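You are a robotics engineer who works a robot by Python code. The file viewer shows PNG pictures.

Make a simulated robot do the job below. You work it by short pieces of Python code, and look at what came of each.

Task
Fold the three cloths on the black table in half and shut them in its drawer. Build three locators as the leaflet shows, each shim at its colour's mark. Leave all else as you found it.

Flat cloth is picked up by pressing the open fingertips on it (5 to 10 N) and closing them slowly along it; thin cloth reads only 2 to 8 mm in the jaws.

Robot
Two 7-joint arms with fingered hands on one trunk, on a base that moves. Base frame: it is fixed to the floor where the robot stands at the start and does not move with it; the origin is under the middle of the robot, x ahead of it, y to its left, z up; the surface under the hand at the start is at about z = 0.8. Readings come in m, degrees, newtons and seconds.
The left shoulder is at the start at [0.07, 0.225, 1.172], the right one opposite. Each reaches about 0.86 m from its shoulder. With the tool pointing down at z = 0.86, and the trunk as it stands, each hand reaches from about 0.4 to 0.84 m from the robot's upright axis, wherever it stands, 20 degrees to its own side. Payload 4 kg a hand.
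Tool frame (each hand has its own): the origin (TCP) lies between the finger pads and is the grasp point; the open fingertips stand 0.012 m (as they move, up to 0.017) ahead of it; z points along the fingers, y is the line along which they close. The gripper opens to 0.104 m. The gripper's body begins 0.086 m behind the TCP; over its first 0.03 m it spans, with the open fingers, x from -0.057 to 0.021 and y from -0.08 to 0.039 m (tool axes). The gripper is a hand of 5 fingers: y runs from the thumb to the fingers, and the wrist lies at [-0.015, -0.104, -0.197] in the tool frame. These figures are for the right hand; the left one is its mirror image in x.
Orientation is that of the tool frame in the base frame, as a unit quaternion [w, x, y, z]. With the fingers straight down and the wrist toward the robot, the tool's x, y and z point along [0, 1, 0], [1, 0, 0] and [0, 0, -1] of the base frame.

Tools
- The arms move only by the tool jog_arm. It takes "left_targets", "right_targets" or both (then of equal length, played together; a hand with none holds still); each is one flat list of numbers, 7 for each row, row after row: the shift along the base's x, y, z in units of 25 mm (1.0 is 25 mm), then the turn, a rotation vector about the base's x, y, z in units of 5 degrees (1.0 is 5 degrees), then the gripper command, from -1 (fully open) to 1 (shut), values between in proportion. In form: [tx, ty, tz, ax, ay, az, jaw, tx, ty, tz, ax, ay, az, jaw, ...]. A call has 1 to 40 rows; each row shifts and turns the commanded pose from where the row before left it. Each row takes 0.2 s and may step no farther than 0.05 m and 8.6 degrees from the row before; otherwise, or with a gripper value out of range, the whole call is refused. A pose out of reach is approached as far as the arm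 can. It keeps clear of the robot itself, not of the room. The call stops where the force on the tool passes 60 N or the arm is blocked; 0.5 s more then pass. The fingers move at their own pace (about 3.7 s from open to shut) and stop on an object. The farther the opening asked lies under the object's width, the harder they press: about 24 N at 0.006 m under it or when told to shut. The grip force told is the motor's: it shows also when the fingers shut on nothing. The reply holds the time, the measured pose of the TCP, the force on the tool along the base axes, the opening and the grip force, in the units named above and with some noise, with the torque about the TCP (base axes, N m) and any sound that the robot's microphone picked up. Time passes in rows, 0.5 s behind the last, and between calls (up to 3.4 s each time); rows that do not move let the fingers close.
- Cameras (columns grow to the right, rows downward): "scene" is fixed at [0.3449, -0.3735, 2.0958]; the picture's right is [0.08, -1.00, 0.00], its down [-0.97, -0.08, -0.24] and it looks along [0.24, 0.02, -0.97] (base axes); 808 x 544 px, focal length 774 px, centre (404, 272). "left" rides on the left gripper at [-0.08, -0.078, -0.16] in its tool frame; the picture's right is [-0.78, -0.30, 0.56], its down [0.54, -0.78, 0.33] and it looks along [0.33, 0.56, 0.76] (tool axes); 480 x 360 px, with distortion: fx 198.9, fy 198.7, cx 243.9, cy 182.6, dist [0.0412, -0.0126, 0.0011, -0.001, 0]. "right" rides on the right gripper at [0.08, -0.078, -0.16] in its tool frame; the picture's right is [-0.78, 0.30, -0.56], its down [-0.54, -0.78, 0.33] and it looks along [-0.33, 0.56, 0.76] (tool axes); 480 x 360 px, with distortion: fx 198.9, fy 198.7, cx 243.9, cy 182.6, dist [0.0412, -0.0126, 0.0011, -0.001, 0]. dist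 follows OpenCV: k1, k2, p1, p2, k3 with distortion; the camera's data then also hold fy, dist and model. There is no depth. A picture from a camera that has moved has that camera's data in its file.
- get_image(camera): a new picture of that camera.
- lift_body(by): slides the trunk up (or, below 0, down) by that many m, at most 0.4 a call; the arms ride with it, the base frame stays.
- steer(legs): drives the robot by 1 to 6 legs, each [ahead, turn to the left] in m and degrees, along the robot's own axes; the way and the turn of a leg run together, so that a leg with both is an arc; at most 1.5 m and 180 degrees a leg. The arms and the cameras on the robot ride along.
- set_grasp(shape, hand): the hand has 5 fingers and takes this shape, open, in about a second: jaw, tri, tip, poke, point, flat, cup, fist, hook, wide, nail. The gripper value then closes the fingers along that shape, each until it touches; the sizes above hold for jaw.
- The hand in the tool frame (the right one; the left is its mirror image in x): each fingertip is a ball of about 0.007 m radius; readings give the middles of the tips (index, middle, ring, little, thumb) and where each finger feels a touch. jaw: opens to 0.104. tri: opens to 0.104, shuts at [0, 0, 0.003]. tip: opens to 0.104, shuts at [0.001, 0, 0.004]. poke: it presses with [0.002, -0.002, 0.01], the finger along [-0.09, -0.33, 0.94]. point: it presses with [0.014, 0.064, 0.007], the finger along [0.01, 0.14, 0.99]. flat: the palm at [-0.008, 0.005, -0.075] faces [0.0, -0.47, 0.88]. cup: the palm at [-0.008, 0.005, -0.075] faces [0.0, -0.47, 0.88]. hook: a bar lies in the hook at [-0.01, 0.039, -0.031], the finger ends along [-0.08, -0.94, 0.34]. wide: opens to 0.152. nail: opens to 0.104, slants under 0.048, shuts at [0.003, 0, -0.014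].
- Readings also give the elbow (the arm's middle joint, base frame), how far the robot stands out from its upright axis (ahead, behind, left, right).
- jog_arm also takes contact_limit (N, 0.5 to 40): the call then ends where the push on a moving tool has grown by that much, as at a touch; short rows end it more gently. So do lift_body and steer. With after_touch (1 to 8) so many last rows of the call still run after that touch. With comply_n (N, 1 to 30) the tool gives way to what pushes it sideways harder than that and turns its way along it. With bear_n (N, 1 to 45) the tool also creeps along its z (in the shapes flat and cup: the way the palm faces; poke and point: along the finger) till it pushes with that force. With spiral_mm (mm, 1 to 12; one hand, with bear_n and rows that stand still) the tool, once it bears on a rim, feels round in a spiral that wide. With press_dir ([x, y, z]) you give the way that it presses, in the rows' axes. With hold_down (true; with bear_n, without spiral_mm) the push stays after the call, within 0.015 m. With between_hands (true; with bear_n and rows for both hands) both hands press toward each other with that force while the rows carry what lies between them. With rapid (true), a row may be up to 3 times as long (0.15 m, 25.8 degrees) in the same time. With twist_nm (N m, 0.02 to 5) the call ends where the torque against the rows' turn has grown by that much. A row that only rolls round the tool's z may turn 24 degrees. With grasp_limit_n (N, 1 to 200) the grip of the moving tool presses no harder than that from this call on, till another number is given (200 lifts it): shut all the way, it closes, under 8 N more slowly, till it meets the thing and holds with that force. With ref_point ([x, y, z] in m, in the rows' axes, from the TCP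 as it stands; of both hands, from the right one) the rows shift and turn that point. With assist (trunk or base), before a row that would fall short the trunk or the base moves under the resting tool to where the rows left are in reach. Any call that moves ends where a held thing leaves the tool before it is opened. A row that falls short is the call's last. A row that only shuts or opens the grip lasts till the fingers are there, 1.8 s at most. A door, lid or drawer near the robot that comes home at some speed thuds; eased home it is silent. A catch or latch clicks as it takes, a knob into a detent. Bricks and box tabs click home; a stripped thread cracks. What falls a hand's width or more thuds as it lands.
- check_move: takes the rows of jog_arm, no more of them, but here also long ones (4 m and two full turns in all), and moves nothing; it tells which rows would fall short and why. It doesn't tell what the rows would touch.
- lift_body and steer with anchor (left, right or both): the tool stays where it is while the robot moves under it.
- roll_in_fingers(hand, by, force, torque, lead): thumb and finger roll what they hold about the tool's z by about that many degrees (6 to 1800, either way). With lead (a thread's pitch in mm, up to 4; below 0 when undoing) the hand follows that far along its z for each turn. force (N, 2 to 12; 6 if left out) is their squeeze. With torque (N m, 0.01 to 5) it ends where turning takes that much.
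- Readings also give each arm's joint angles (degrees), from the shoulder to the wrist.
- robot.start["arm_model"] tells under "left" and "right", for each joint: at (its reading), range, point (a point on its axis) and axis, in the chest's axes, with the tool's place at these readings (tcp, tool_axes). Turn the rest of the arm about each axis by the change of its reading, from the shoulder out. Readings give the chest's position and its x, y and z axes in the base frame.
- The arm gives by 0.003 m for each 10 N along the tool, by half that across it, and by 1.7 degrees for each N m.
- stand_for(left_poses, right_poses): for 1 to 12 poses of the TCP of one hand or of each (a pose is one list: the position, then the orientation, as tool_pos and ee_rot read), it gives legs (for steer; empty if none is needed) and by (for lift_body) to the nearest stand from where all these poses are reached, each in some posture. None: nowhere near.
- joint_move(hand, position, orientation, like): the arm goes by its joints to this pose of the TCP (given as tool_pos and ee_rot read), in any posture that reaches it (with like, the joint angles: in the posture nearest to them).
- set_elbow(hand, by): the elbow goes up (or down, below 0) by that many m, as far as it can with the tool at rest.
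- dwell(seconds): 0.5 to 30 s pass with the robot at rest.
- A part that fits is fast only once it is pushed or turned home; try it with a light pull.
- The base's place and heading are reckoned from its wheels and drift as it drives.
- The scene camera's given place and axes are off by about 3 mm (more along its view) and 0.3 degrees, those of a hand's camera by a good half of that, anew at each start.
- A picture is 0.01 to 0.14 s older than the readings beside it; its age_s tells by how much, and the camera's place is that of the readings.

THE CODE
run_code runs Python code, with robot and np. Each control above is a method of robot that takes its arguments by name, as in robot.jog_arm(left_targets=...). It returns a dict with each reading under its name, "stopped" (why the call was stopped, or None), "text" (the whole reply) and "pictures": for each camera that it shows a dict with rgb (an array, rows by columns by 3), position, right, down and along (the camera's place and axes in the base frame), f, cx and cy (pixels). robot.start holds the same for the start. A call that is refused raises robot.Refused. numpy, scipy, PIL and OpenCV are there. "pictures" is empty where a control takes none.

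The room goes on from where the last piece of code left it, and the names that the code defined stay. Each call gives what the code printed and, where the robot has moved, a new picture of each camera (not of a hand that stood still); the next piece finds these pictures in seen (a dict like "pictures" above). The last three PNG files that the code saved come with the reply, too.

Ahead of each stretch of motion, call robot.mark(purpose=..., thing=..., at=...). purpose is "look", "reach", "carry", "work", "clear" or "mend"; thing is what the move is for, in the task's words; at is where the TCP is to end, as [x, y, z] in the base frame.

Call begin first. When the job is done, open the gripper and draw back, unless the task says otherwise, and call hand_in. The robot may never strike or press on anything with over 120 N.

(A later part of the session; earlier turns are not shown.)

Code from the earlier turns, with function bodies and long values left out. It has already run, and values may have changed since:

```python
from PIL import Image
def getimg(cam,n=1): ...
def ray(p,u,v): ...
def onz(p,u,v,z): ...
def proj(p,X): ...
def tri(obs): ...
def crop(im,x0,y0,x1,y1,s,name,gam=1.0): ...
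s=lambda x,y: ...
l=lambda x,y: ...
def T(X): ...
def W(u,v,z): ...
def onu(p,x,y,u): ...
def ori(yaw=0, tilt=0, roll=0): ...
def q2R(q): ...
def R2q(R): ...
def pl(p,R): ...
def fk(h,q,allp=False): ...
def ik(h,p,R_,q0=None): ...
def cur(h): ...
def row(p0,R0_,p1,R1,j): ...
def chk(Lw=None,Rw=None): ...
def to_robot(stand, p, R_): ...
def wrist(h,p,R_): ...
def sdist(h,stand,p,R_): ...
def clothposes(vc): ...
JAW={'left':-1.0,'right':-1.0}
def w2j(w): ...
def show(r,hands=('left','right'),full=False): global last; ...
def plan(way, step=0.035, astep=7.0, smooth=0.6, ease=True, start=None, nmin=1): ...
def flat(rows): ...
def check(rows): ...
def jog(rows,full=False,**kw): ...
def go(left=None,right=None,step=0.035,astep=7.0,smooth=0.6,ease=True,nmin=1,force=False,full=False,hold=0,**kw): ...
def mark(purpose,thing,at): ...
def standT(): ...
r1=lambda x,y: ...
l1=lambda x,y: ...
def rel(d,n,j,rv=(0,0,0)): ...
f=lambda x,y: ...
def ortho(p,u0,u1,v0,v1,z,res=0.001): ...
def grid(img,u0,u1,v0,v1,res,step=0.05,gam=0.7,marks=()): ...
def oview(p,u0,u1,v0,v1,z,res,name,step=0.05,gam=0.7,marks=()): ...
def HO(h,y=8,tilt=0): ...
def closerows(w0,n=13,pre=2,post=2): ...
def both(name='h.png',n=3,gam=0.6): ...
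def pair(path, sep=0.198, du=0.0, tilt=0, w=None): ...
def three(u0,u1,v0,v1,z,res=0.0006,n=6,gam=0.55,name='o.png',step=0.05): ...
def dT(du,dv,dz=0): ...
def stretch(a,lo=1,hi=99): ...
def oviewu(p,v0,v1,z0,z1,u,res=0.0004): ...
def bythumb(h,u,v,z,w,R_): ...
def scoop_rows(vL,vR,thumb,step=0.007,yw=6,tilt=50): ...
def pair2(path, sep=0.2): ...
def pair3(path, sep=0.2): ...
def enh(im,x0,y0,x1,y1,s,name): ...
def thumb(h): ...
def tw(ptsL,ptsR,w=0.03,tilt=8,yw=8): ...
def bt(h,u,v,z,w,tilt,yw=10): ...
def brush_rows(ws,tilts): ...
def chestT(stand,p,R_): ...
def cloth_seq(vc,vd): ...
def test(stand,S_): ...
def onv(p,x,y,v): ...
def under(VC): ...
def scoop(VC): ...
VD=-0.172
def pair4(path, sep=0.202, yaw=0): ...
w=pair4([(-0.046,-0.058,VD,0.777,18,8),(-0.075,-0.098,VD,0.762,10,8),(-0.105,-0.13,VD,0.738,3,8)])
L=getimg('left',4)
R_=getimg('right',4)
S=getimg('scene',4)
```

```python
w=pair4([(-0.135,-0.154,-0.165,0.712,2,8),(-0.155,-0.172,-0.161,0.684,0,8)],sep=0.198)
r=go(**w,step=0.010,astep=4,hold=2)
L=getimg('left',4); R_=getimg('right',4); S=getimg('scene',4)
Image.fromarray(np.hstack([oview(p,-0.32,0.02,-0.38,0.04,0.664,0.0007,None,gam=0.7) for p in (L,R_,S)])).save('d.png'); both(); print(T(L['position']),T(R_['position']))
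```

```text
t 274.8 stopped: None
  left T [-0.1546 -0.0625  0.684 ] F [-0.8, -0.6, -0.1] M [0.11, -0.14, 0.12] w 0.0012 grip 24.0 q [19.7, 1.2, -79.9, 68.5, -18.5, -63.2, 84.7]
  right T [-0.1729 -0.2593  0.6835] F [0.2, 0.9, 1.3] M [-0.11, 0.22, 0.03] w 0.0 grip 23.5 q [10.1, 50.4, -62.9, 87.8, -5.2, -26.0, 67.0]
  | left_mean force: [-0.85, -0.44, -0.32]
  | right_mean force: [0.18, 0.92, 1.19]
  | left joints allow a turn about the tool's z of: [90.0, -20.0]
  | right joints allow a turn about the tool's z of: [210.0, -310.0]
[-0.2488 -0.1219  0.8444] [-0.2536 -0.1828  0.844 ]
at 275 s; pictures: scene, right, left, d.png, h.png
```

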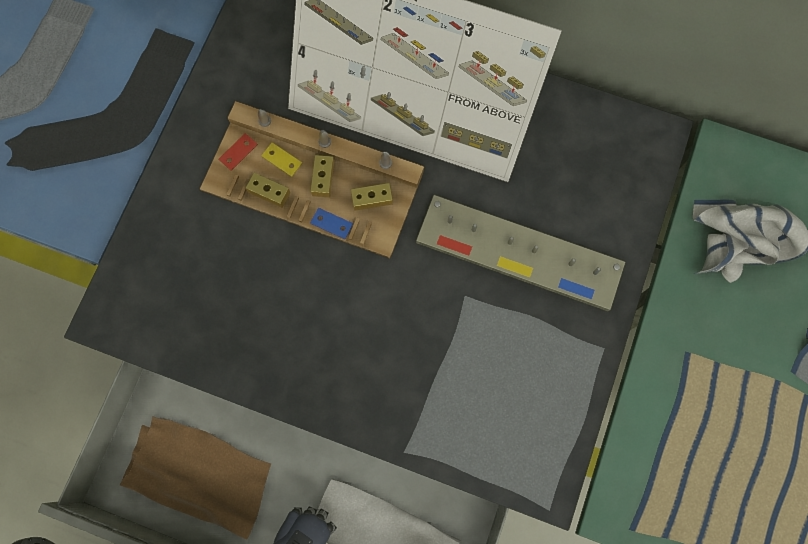

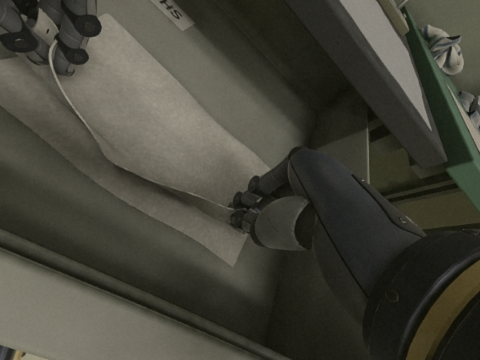

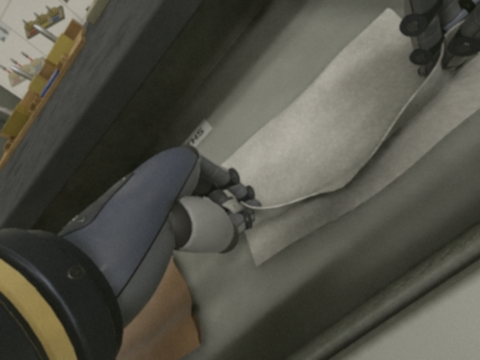

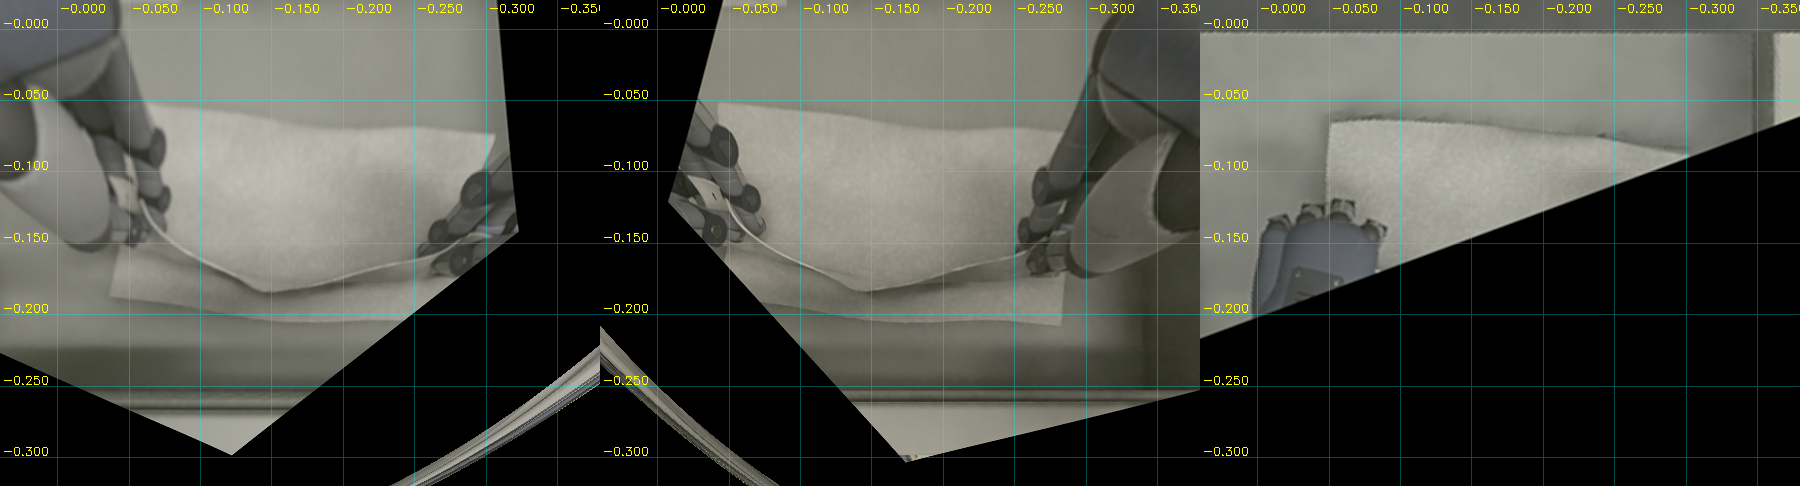

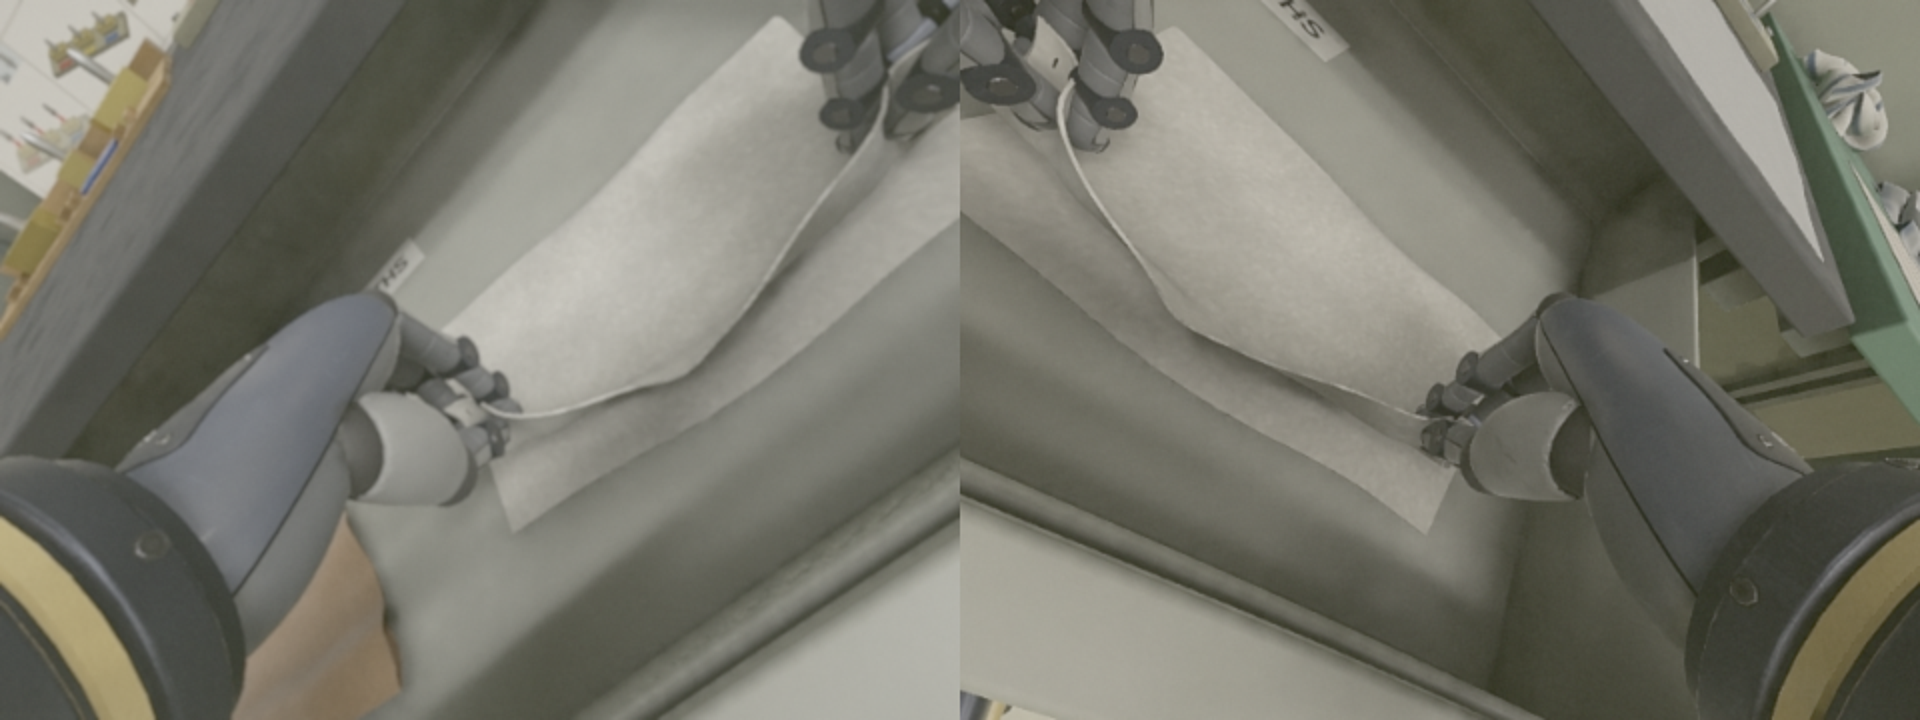

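```python
mark('clear','white cloth',W(-0.14,-0.17,0.76))
rows={h:[[0]*6+[w2j(0.055)]]+rel(dT(0,0,0.006),1,w2j(0.06))+rel(dT(0.004,0,0.03),3,w2j(0.065))+rel(dT(0.016,0,0.035),2,w2j(0.07))+rel(dT(0.005,0,0.008),1,w2j(0.07)) for h in ('left','right')}
r=jog(rows)
L=getimg('left',4); R_=getimg('right',4); S=getimg('scene',4)
Image.fromarray(np.hstack([oview(p,-0.32,0.02,-0.38,0.04,0.664,0.0007,None,gam=0.7) for p in (L,R_,S)])).save('d.png'); both()
```

```text
t 277.8 stopped: None
  left T [-0.1295 -0.0626  0.7629] F [-0.9, -0.8, 0.2] M [0.16, -0.28, 0.14] w 0.0681 grip 0.1 q [24.3, 5.2, -77.5, 84.1, -11.3, -74.4, 77.3]
  right T [-0.1479 -0.2598  0.7626] F [0.8, 0.8, -0.3] M [-0.05, 0.21, -0.14] w 0.0692 grip 0.1 q [17.2, 58.3, -64.8, 101.8, 7.7, -34.8, 60.8]
  | left joints allow a turn about the tool's z of: [80.0, -30.0]
  | right joints allow a turn about the tool's z of: [160.0, -30.0]
at 278 s; pictures: scene, right, left, d.png, h.png
```

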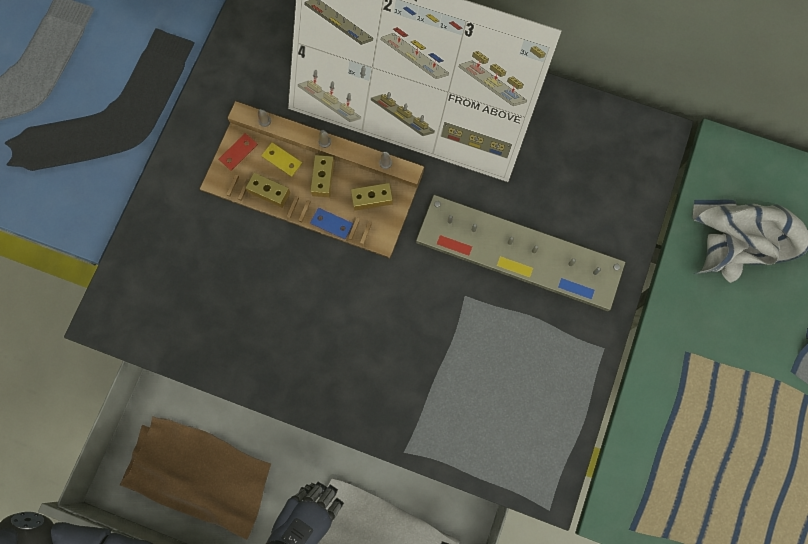

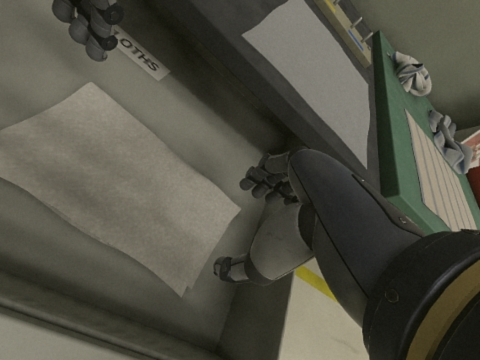

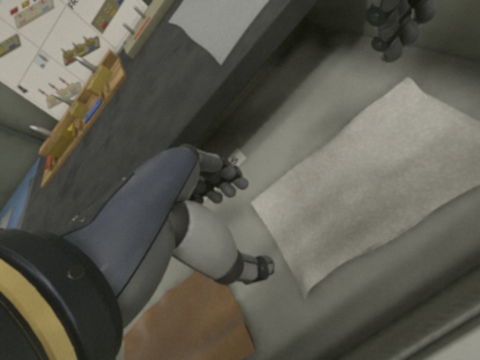

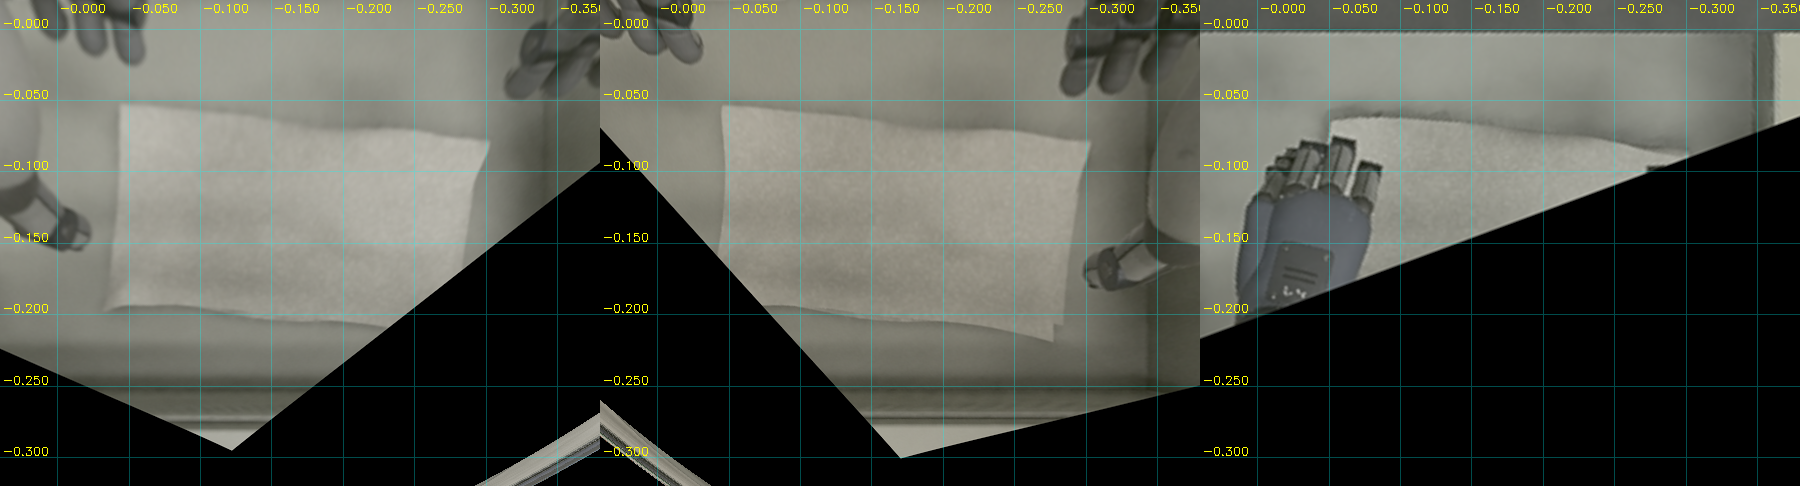

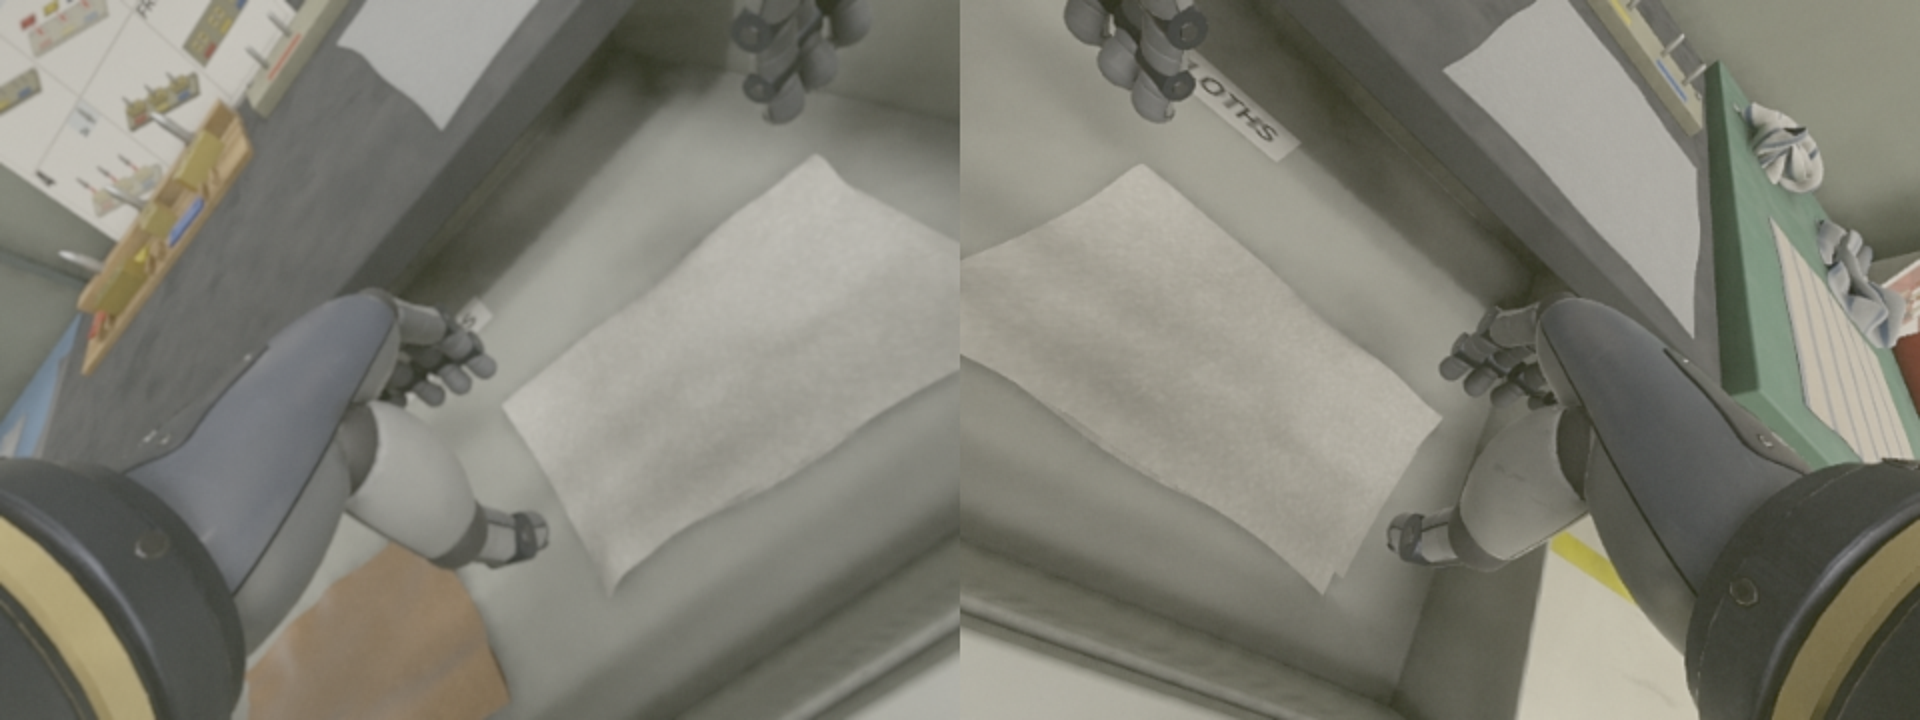

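```python
def drive(st,legs):
    u,v,h=st
    for a,t in legs:
        for i in range(50):
            h+=t/100; u+=a/50*np.cos(np.radians(h)); v+=a/50*np.sin(np.radians(h)); h+=t/100
    return (round(float(u),3),round(float(v),3),round(float(h),1))
st=standT(); print(st)
sq=cloth_seq(-0.276,-0.165)
for legs in ([[0.05,-15]],[[0.07,-20]],[[0.09,-15]],[[0.05,-25]],[[0.03,-45],[0.07,30]],[[0.02,-50],[0.09,40]]):
    s2=drive(st,legs)
    for lf in (0.13,0.09):
        print(legs,s2,lf,[(h,e,float(a),float(b)) for h,e,a,b in test((*s2,lf),sq)])
```

```text
(np.float64(-0.5146), np.float64(0.0844), np.float64(-9.78))
[[0.05, -15]] (-0.467, 0.07, -24.8) 0.13 [('left', [0, 0, 0, 0, 0, 0, 0, 0, 0, 0, 0, 0, 0], 0.33, 0.62), ('right', [0, 0, 0, 0, 0, 0, 0, 0, 0, 0, 0, 0, 0], 0.29, 0.62)]
[[0.05, -15]] (-0.467, 0.07, -24.8) 0.09 [('left', [0, 0, 0, 0, 0, 0, 0, 2, 0, 0, 0, 0, 0], 0.31, 0.59), ('right', [0, 0, 0, 0, 0, 0, 0, 0, 0, 0, 0, 0, 0], 0.27, 0.59)]
[[0.07, -20]] (-0.449, 0.061, -29.8) 0.13 [('left', [0, 0, 0, 0, 0, 0, 0, 0, 0, 0, 0, 0, 0], 0.3, 0.6), ('right', [0, 0, 0, 0, 0, 0, 0, 0, 0, 0, 0, 0, 0], 0.29, 0.62)]
[[0.07, -20]] (-0.449, 0.061, -29.8) 0.09 [('left', [0, 0, 0, 0, 0, 0, 0, 3, 0, 0, 0, 0, 0], 0.28, 0.57), ('right', [0, 0, 0, 0, 0, 0, 0, 0, 0, 0, 0, 0, 0], 0.27, 0.59)]
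[[0.09, -15]] (-0.429, 0.058, -24.8) 0.13 [('left', [0, 0, 0, 0, 0, 0, 0, 0, 0, 0, 0, 0, 0], 0.31, 0.61), ('right', [0, 0, 0, 0, 0, 0, 0, 0, 0, 0, 0, 0, 0], 0.26, 0.6)]
[[0.09, -15]] (-0.429, 0.058, -24.8) 0.09 [('left', [0, 0, 0, 0, 0, 0, 0, 8, 0, 0, 0, 0, 0], 0.29, 0.58), ('right', [0, 0, 0, 0, 0, 0, 0, 0, 0, 8, 0, 0, 0], 0.24, 0.57)]
[[0.05, -25]] (-0.469, 0.066, -34.8) 0.13 [('left', [0, 0, 0, 0, 0, 0, 0, 0, 0, 0, 0, 0, 0], 0.29, 0.6), ('right', [5, 34, 30, 5, 23, 0, 0, 0, 0, 0, 0, 0, 0], 0.33, 0.65)]
[[0.05, -25]] (-0.469, 0.066, -34.8) 0.09 [('left', [0, 0, 0, 0, 0, 0, 0, 0, 0, 0, 0, 0, 0], 0.27, 0.57), ('right', [0, 0, 0, 0, 0, 0, 0, 0, 0, 0, 0, 0, 0], 0.31, 0.63)]
[[0.03, -45], [0.07, 30]] (-0.437, 0.025, -24.8) 0.13 [('left', [0, 0, 0, 0, 0, 0, 0, 0, 0, 0, 0, 0, 0], 0.28, 0.59), ('right', [0, 0, 0, 0, 0, 0, 0, 0, 0, 0, 0, 0, 0], 0.26, 0.59)]
[[0.03, -45], [0.07, 30]] (-0.437, 0.025, -24.8) 0.09 [('left', [0, 0, 0, 0, 0, 0, 0, 3, 0, 0, 0, 0, 0], 0.26, 0.56), ('right', [0, 0, 0, 0, 0, 0, 0, 0, 0, 15, 0, 0, 0], 0.23, 0.56)]
[[0.02, -50], [0.09, 40]] (-0.431, 0.017, -19.8) 0.13 [('left', [0, 0, 0, 0, 0, 0, 0, 0, 0, 0, 0, 0, 0], 0.29, 0.6), ('right', [0, 0, 0, 0, 0, 0, 0, 0, 0, 12, 0, 0, 0], 0.24, 0.57)]
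[[0.02, -50], [0.09, 40]] (-0.431, 0.017, -19.8) 0.09 [('left', [0, 0, 0, 0, 0, 0, 0, 4, 0, 0, 0, 0, 0], 0.27, 0.56), ('right', [0, 0, 0, 0, 0, 0, 0, 0, 0, 32, 0, 0, 0], 0.21, 0.54)]
at 278 s; pictures: none, as the robot has not moved
```

```python
VC=-0.279
mark('reach','grey cloth',W(0.12,VC,0.83))
way={'left':[(W(-0.115,-0.06,0.82),HO('left',8,6),0.075),(W(-0.06,-0.06,0.87),ori(4,16),0.08)],
     'right':[(W(-0.12,-0.258,0.82),HO('right',8,6),0.075),(W(-0.01,-0.255,0.87),ori(19,16),0.08)]}
r=go(**way,step=0.03)
r=robot.steer(legs=[[0.08,-17.0]]); show(r); print(standT())
way={h:[bythumb(h,0.074,VC+sg*0.103,0.838,0.085,HO(h,7,20)),bythumb(h,0.078,VC+sg*0.103,0.8155,0.085,HO(h,7,20))] for h,sg in (('left',1),('right',-1))}
r=go(**way,step=0.025,astep=6)
print(thumb('left'),thumb('right'))
S,L,R_=three(-0.06,0.2,-0.45,-0.11,0.803)
```

```text
t 279.9 stopped: None
  left T [-0.0603 -0.0602  0.8708] F [-1.4, 0.7, 0.0] M [0.02, -0.15, -0.14] w 0.0782 grip 0.1 q [28.6, 1.0, -74.3, 89.4, -25.2, -92.6, 84.4]
  right T [-0.0093 -0.2547  0.8704] F [-0.3, 1.4, 0.2] M [-0.27, 0.18, -0.12] w 0.0791 grip 0.0 q [44.0, 58.9, -78.0, 94.5, 28.6, -14.8, 40.5]
  | left joints allow a turn about the tool's z of: [220.0, -20.0]
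  | right joints allow a turn about the tool's z of: [170.0, -10.0]
t 281.9 stopped: None
  left T [-0.0468 -0.2113  0.8704] F [-1.2, 1.8, 0.6] M [-0.26, -0.31, -0.2] w 0.0782 grip 0.1 q [28.6, 1.0, -74.3, 89.3, -25.2, -92.5, 84.3]
  right T [-0.0547 -0.4124  0.8703] F [-1.0, 0.2, 0.7] M [-0.17, 0.18, 0.14] w 0.0791 grip 0.1 q [43.5, 58.8, -77.4, 94.6, 28.0, -14.8, 40.7]
(np.float64(-0.4411), np.float64(0.0565), np.float64(-26.18))
t 284.2 stopped: None
  left T [ 0.1235 -0.1817  0.8353] F [-1.0, 0.5, 1.3] M [0.02, -0.06, -0.12] w 0.0828 grip 0.0 q [35.5, 6.2, -65.9, 70.2, -23.0, -73.1, 88.0]
  right T [ 0.1236 -0.3766  0.8348] F [0.3, 0.9, 0.9] M [0.04, 0.34, 0.03] w 0.0844 grip 0.0 q [65.4, 25.2, -109.0, 51.5, 50.0, 4.5, 37.6]
  | left joints allow a turn about the tool's z of: [90.0, -40.0]
  | right joints allow a turn about the tool's z of: [0.0, -30.0]
[ 0.0783 -0.1757  0.8157] [ 0.0777 -0.3823  0.814 ]
at 284 s; pictures: scene, right, left, o.png
```

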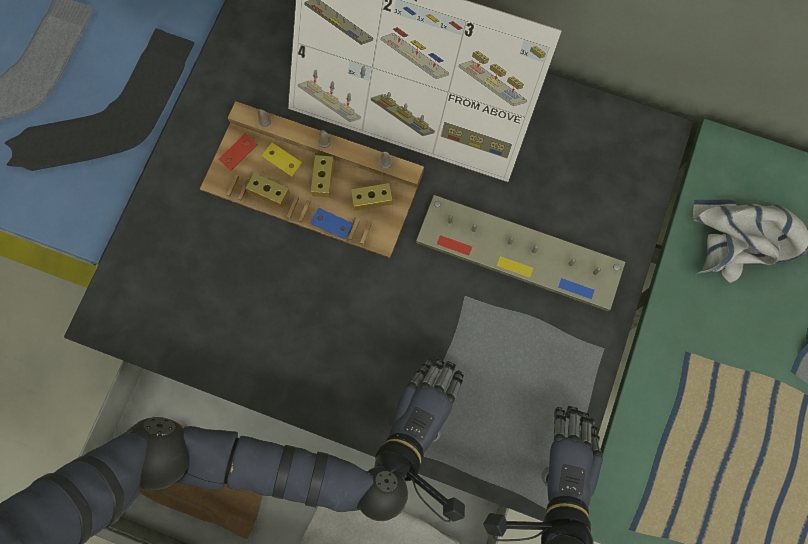

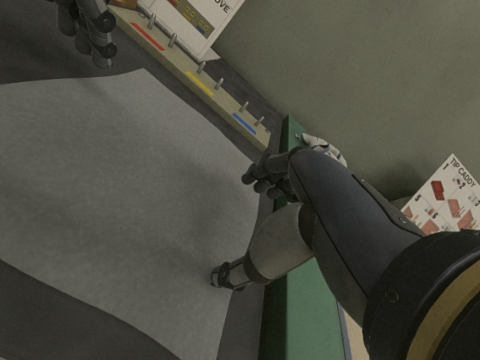

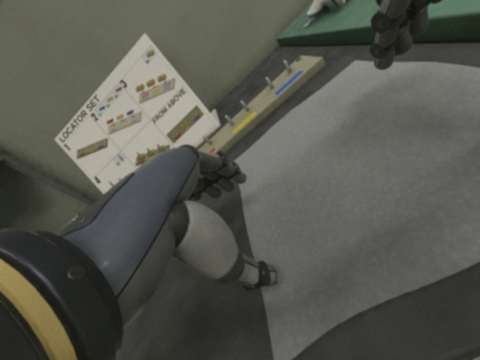

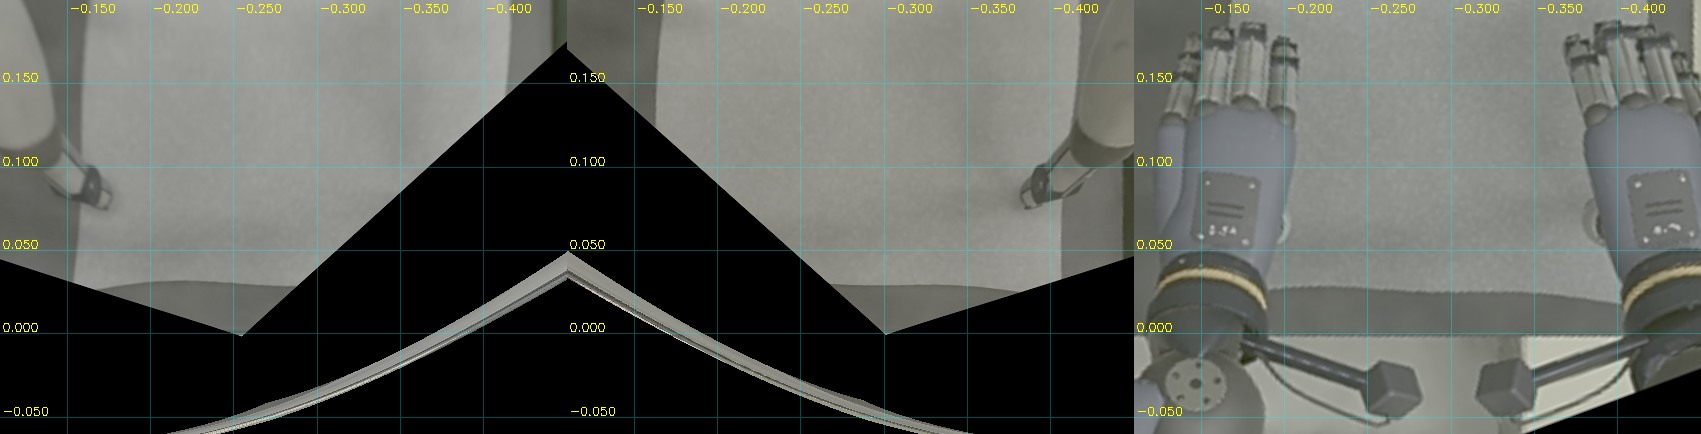

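```python
mark('work','grey cloth',W(0.06,VC,0.83))
rows={h:rel([0,0,-0.004],2,JAW[h])+rel([0,0,0],2,JAW[h])+rel(dT(-0.004,0,0),1,JAW[h])+rel(dT(-0.053,0,0),7,JAW[h])+rel(dT(-0.004,0,0),1,JAW[h]) for h in ('left','right')}
print(check(rows))
r=jog(rows,bear_n=5,press_dir=[0,0,-1])
print(thumb('left'),thumb('right'))
S,L,R_=three(-0.06,0.32,-0.45,-0.11,0.803); both()
```

```text
every row is in reach
t 287.3 stopped: None
  left T [ 0.0647 -0.1821  0.8297] F [3.6, -0.9, 6.5] M [-0.07, 0.06, -0.16] w 0.0858 grip 0.2 q [30.2, 5.0, -67.6, 76.3, -27.6, -79.4, 89.2]
  right T [ 0.0635 -0.3757  0.8289] F [4.1, -1.7, 3.2] M [0.22, 0.27, 0.1] w 0.0833 grip 0.0 q [53.0, 37.0, -88.2, 67.5, 42.0, -4.0, 27.7]
  | left joints allow a turn about the tool's z of: [100.0, -30.0]
  | right joints allow a turn about the tool's z of: [0.0, 0.0]
[ 0.0184 -0.1763  0.8084] [ 0.0167 -0.3818  0.8097]
at 288 s; pictures: scene, right, left, o.png, h.png
```

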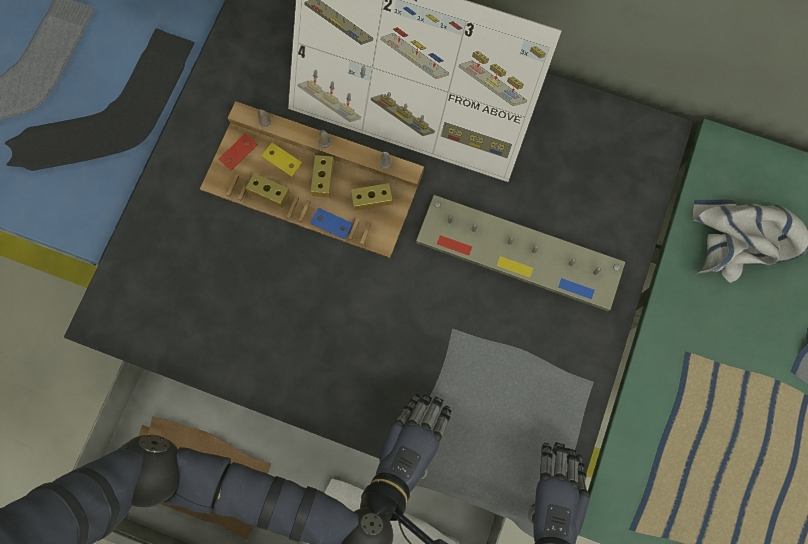

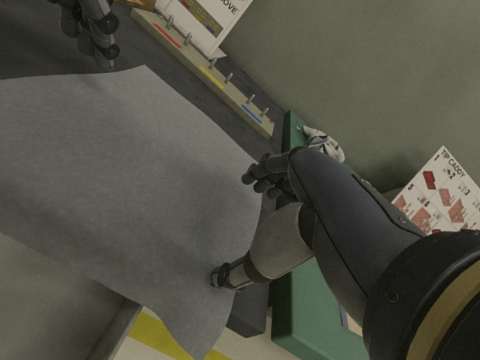

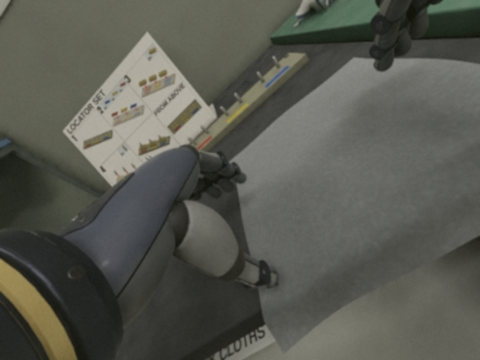

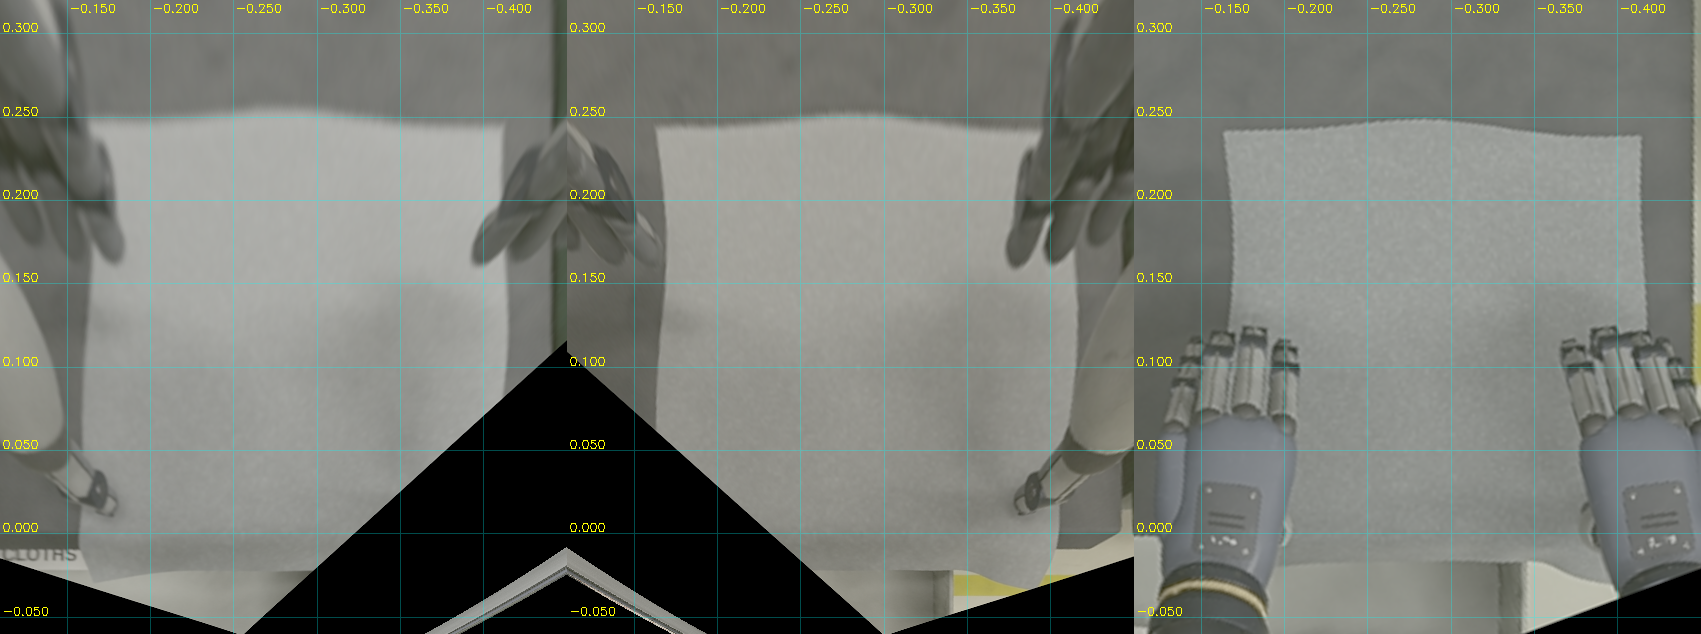

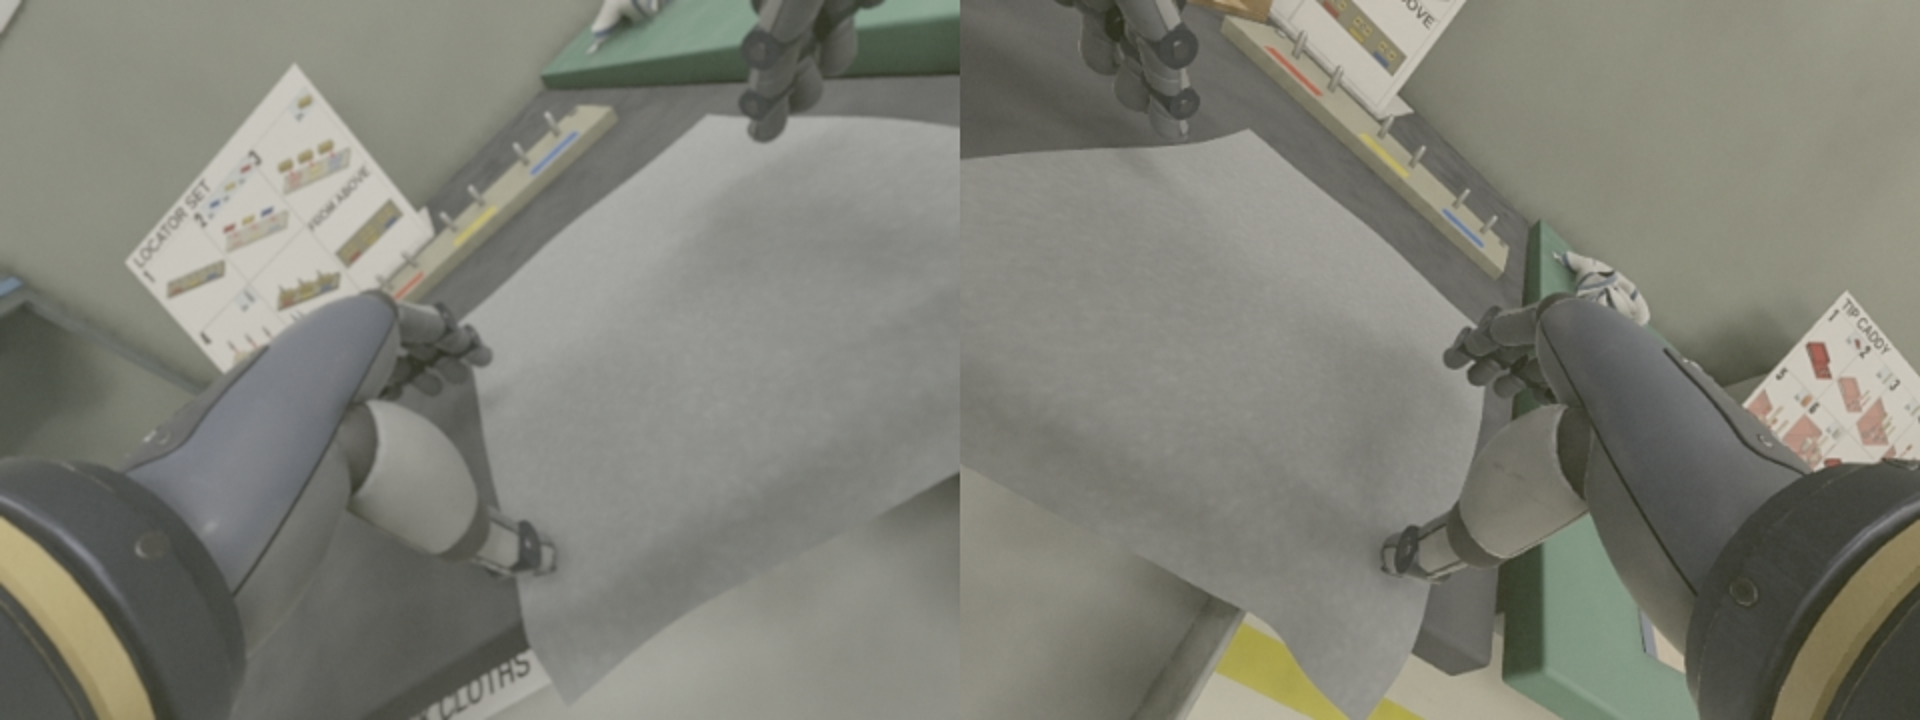

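```python
for z in (0.80,0.82,0.84): print(z,'scene corner',T(onz(S,584,534,z)),'edge',T(onz(S,640,340,z)),'| hand',T(onz(R_,297,343,z)),T(onz(R_,288,250,z)))
VC=-0.280
w=under(VC); rows=plan(w,0.016,5,0.5,True); print(check(rows))
enh(R_,220,240,380,360,7,'a.png')
```

```text
0.8 scene corner [ 0.0028 -0.4702  0.8   ] edge [ 0.3336 -0.4669  0.8   ] | hand [ 0.0102 -0.4843  0.8   ] [ 0.106  -0.4722  0.8   ]
0.82 scene corner [ 0.0028 -0.4655  0.82  ] edge [ 0.3285 -0.4622  0.82  ] | hand [-0.0005 -0.4619  0.82  ] [ 0.0829 -0.4514  0.82  ]
0.84 scene corner [ 0.0029 -0.4607  0.84  ] edge [ 0.3235 -0.4575  0.84  ] | hand [-0.0111 -0.4395  0.84  ] [ 0.0598 -0.4306  0.84  ]
every row is in reach
at 288 s; pictures: scene, a.png
```

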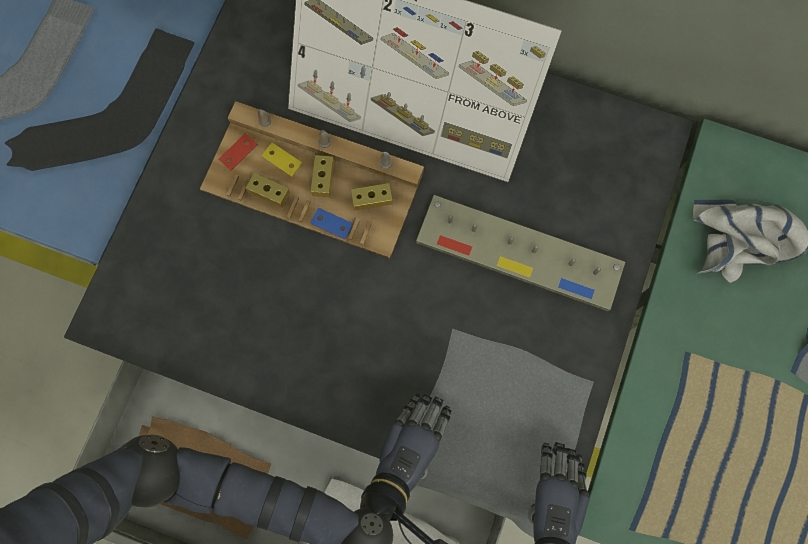

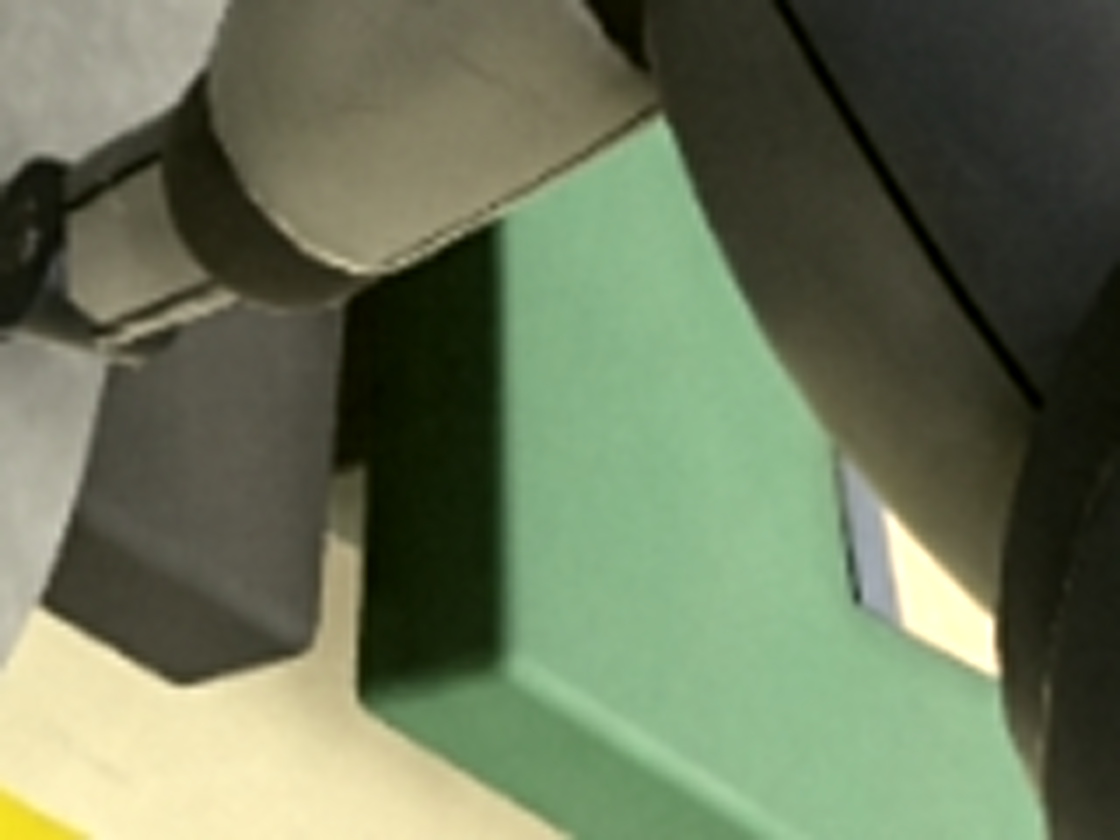

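```python
mark('reach','grey cloth',W(-0.018,VC,0.80))
r=jog(rows)
print(thumb('left'),thumb('right')); both()
```

```text
t 292.1 stopped: None
  left T [ 0.0335 -0.1795  0.7807] F [-0.9, 2.3, 0.2] M [-0.25, -0.1, -0.35] w 0.0913 grip 0.0 q [30.4, -7.7, -96.1, 42.6, -46.8, -89.8, 126.1]
  right T [ 0.035  -0.3821  0.7814] F [-2.0, 0.4, 1.4] M [0.04, 0.3, 0.01] w 0.0941 grip 0.1 q [27.6, 25.3, -57.0, 41.5, 21.3, 40.7, 22.5]
  | left joints allow a turn about the tool's z of: [200.0, 0.0]
  | right joints allow a turn about the tool's z of: [60.0, -250.0]
[ 0.0009 -0.1766  0.736 ] [ 0.0021 -0.3852  0.7377]
at 292 s; pictures: scene, right, left, h.png
```

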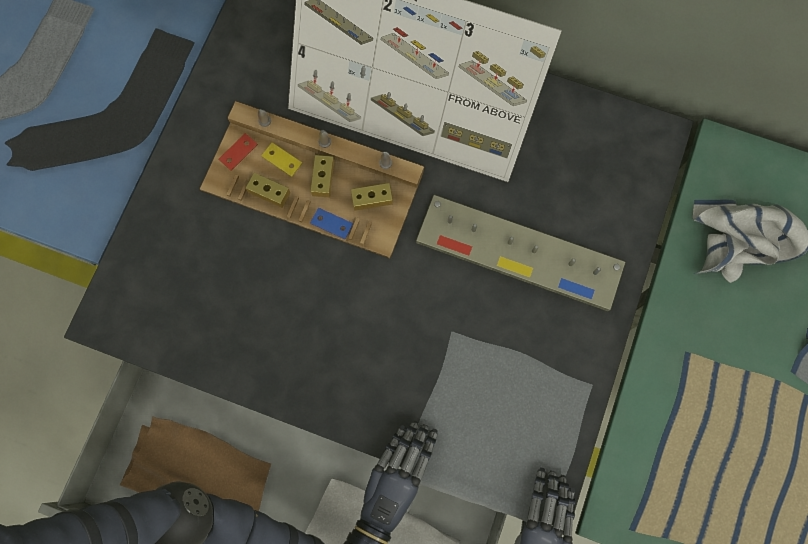

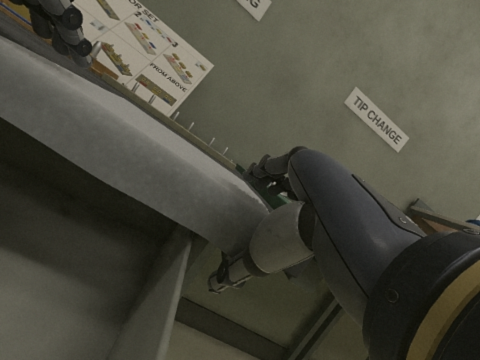

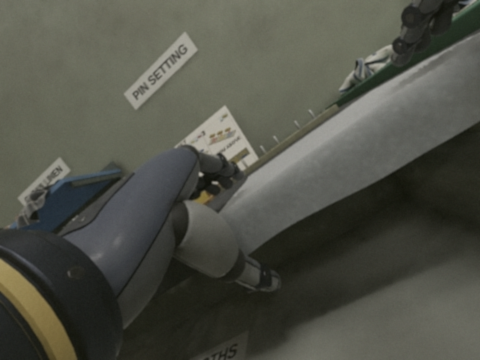

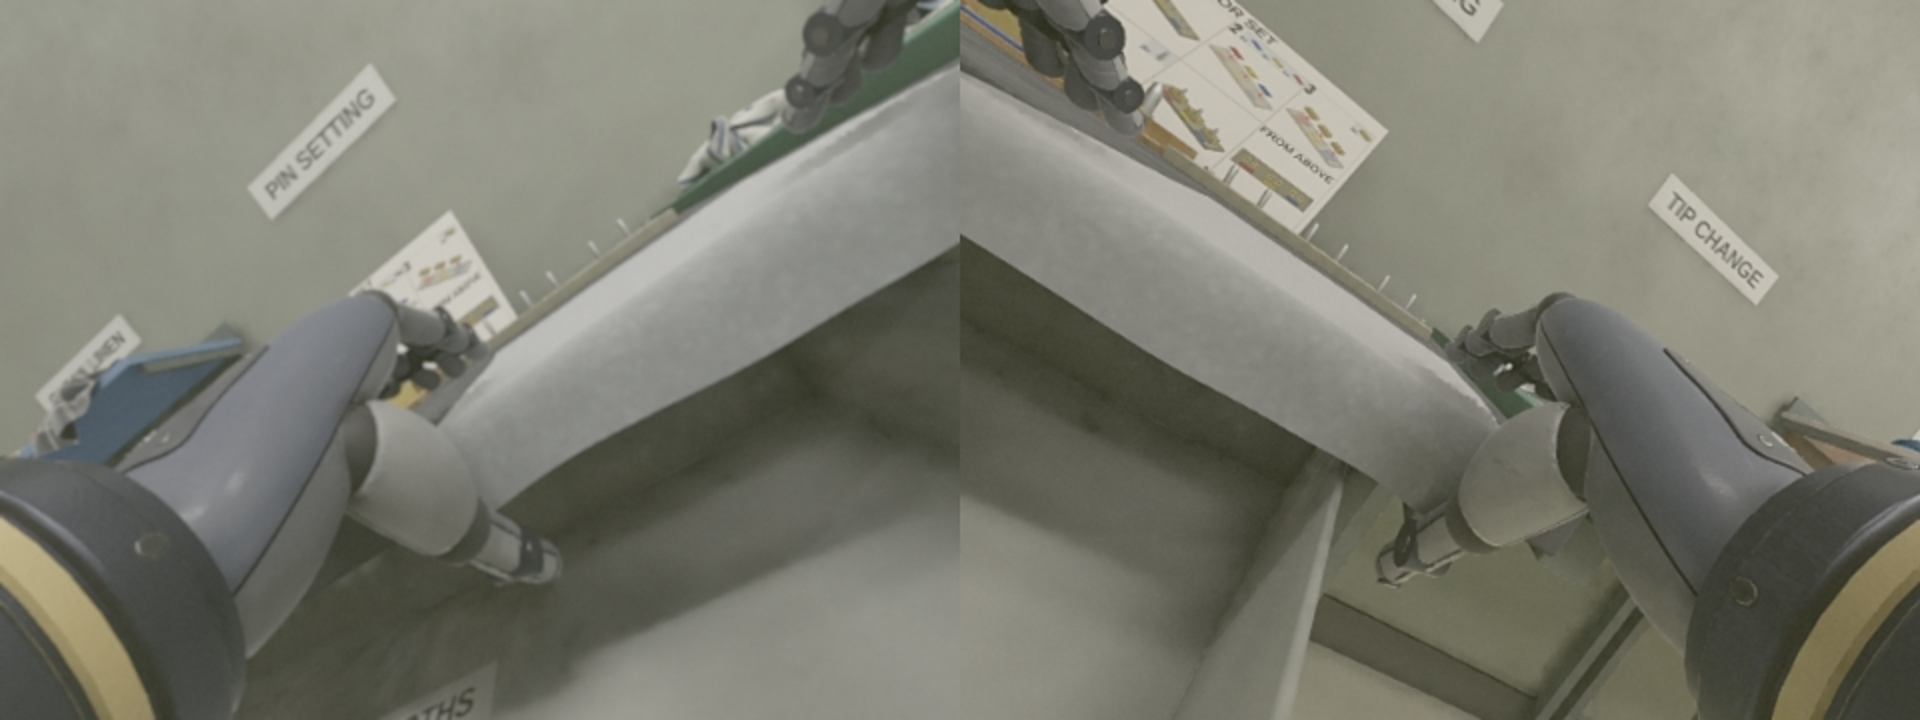

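```python
r=go(**scoop(VC),step=0.003,hold=3)
print(thumb('left'),thumb('right')); both()
VD=-0.166
w=pair2([(-0.015,VC,0.86,40,6),(0.02,VC,1.0,22,7),(0.01,VC,1.075,15,7),(-0.055,-0.265,1.065,12,8),(-0.11,-0.215,1.01,6,8),(-0.16,-0.175,0.965,2,8),(-0.185,VD,0.945,0,8)],sep=0.204)
rows=plan(w,0.02,5,0.9,True); print(len(rows['left']),check(rows))
```

```text
t 297.8 stopped: None
  left T [-0.0206 -0.1803  0.8008] F [-0.6, 1.5, 0.6] M [-0.01, -0.04, -0.51] w 0.0 grip 23.9 q [26.1, -6.4, -93.8, 53.4, -52.4, -96.7, 119.2]
  right T [-0.0212 -0.3803  0.8005] F [0.5, -0.5, 0.6] M [0.08, 0.26, 0.2] w 0.0 grip 23.8 q [17.3, 35.4, -51.4, 60.9, 24.1, 35.6, 17.2]
  | left_mean force: [-0.46, 1.79, 0.48]
  | right_mean force: [0.46, -0.57, 0.74]
  | left joints allow a turn about the tool's z of: [200.0, 0.0]
  | right joints allow a turn about the tool's z of: [60.0, -240.0]
[-0.024  -0.181   0.7936] [-0.0207 -0.3817  0.7938]
30 every row is in reach
at 298 s; pictures: scene, right, left, h.png
```

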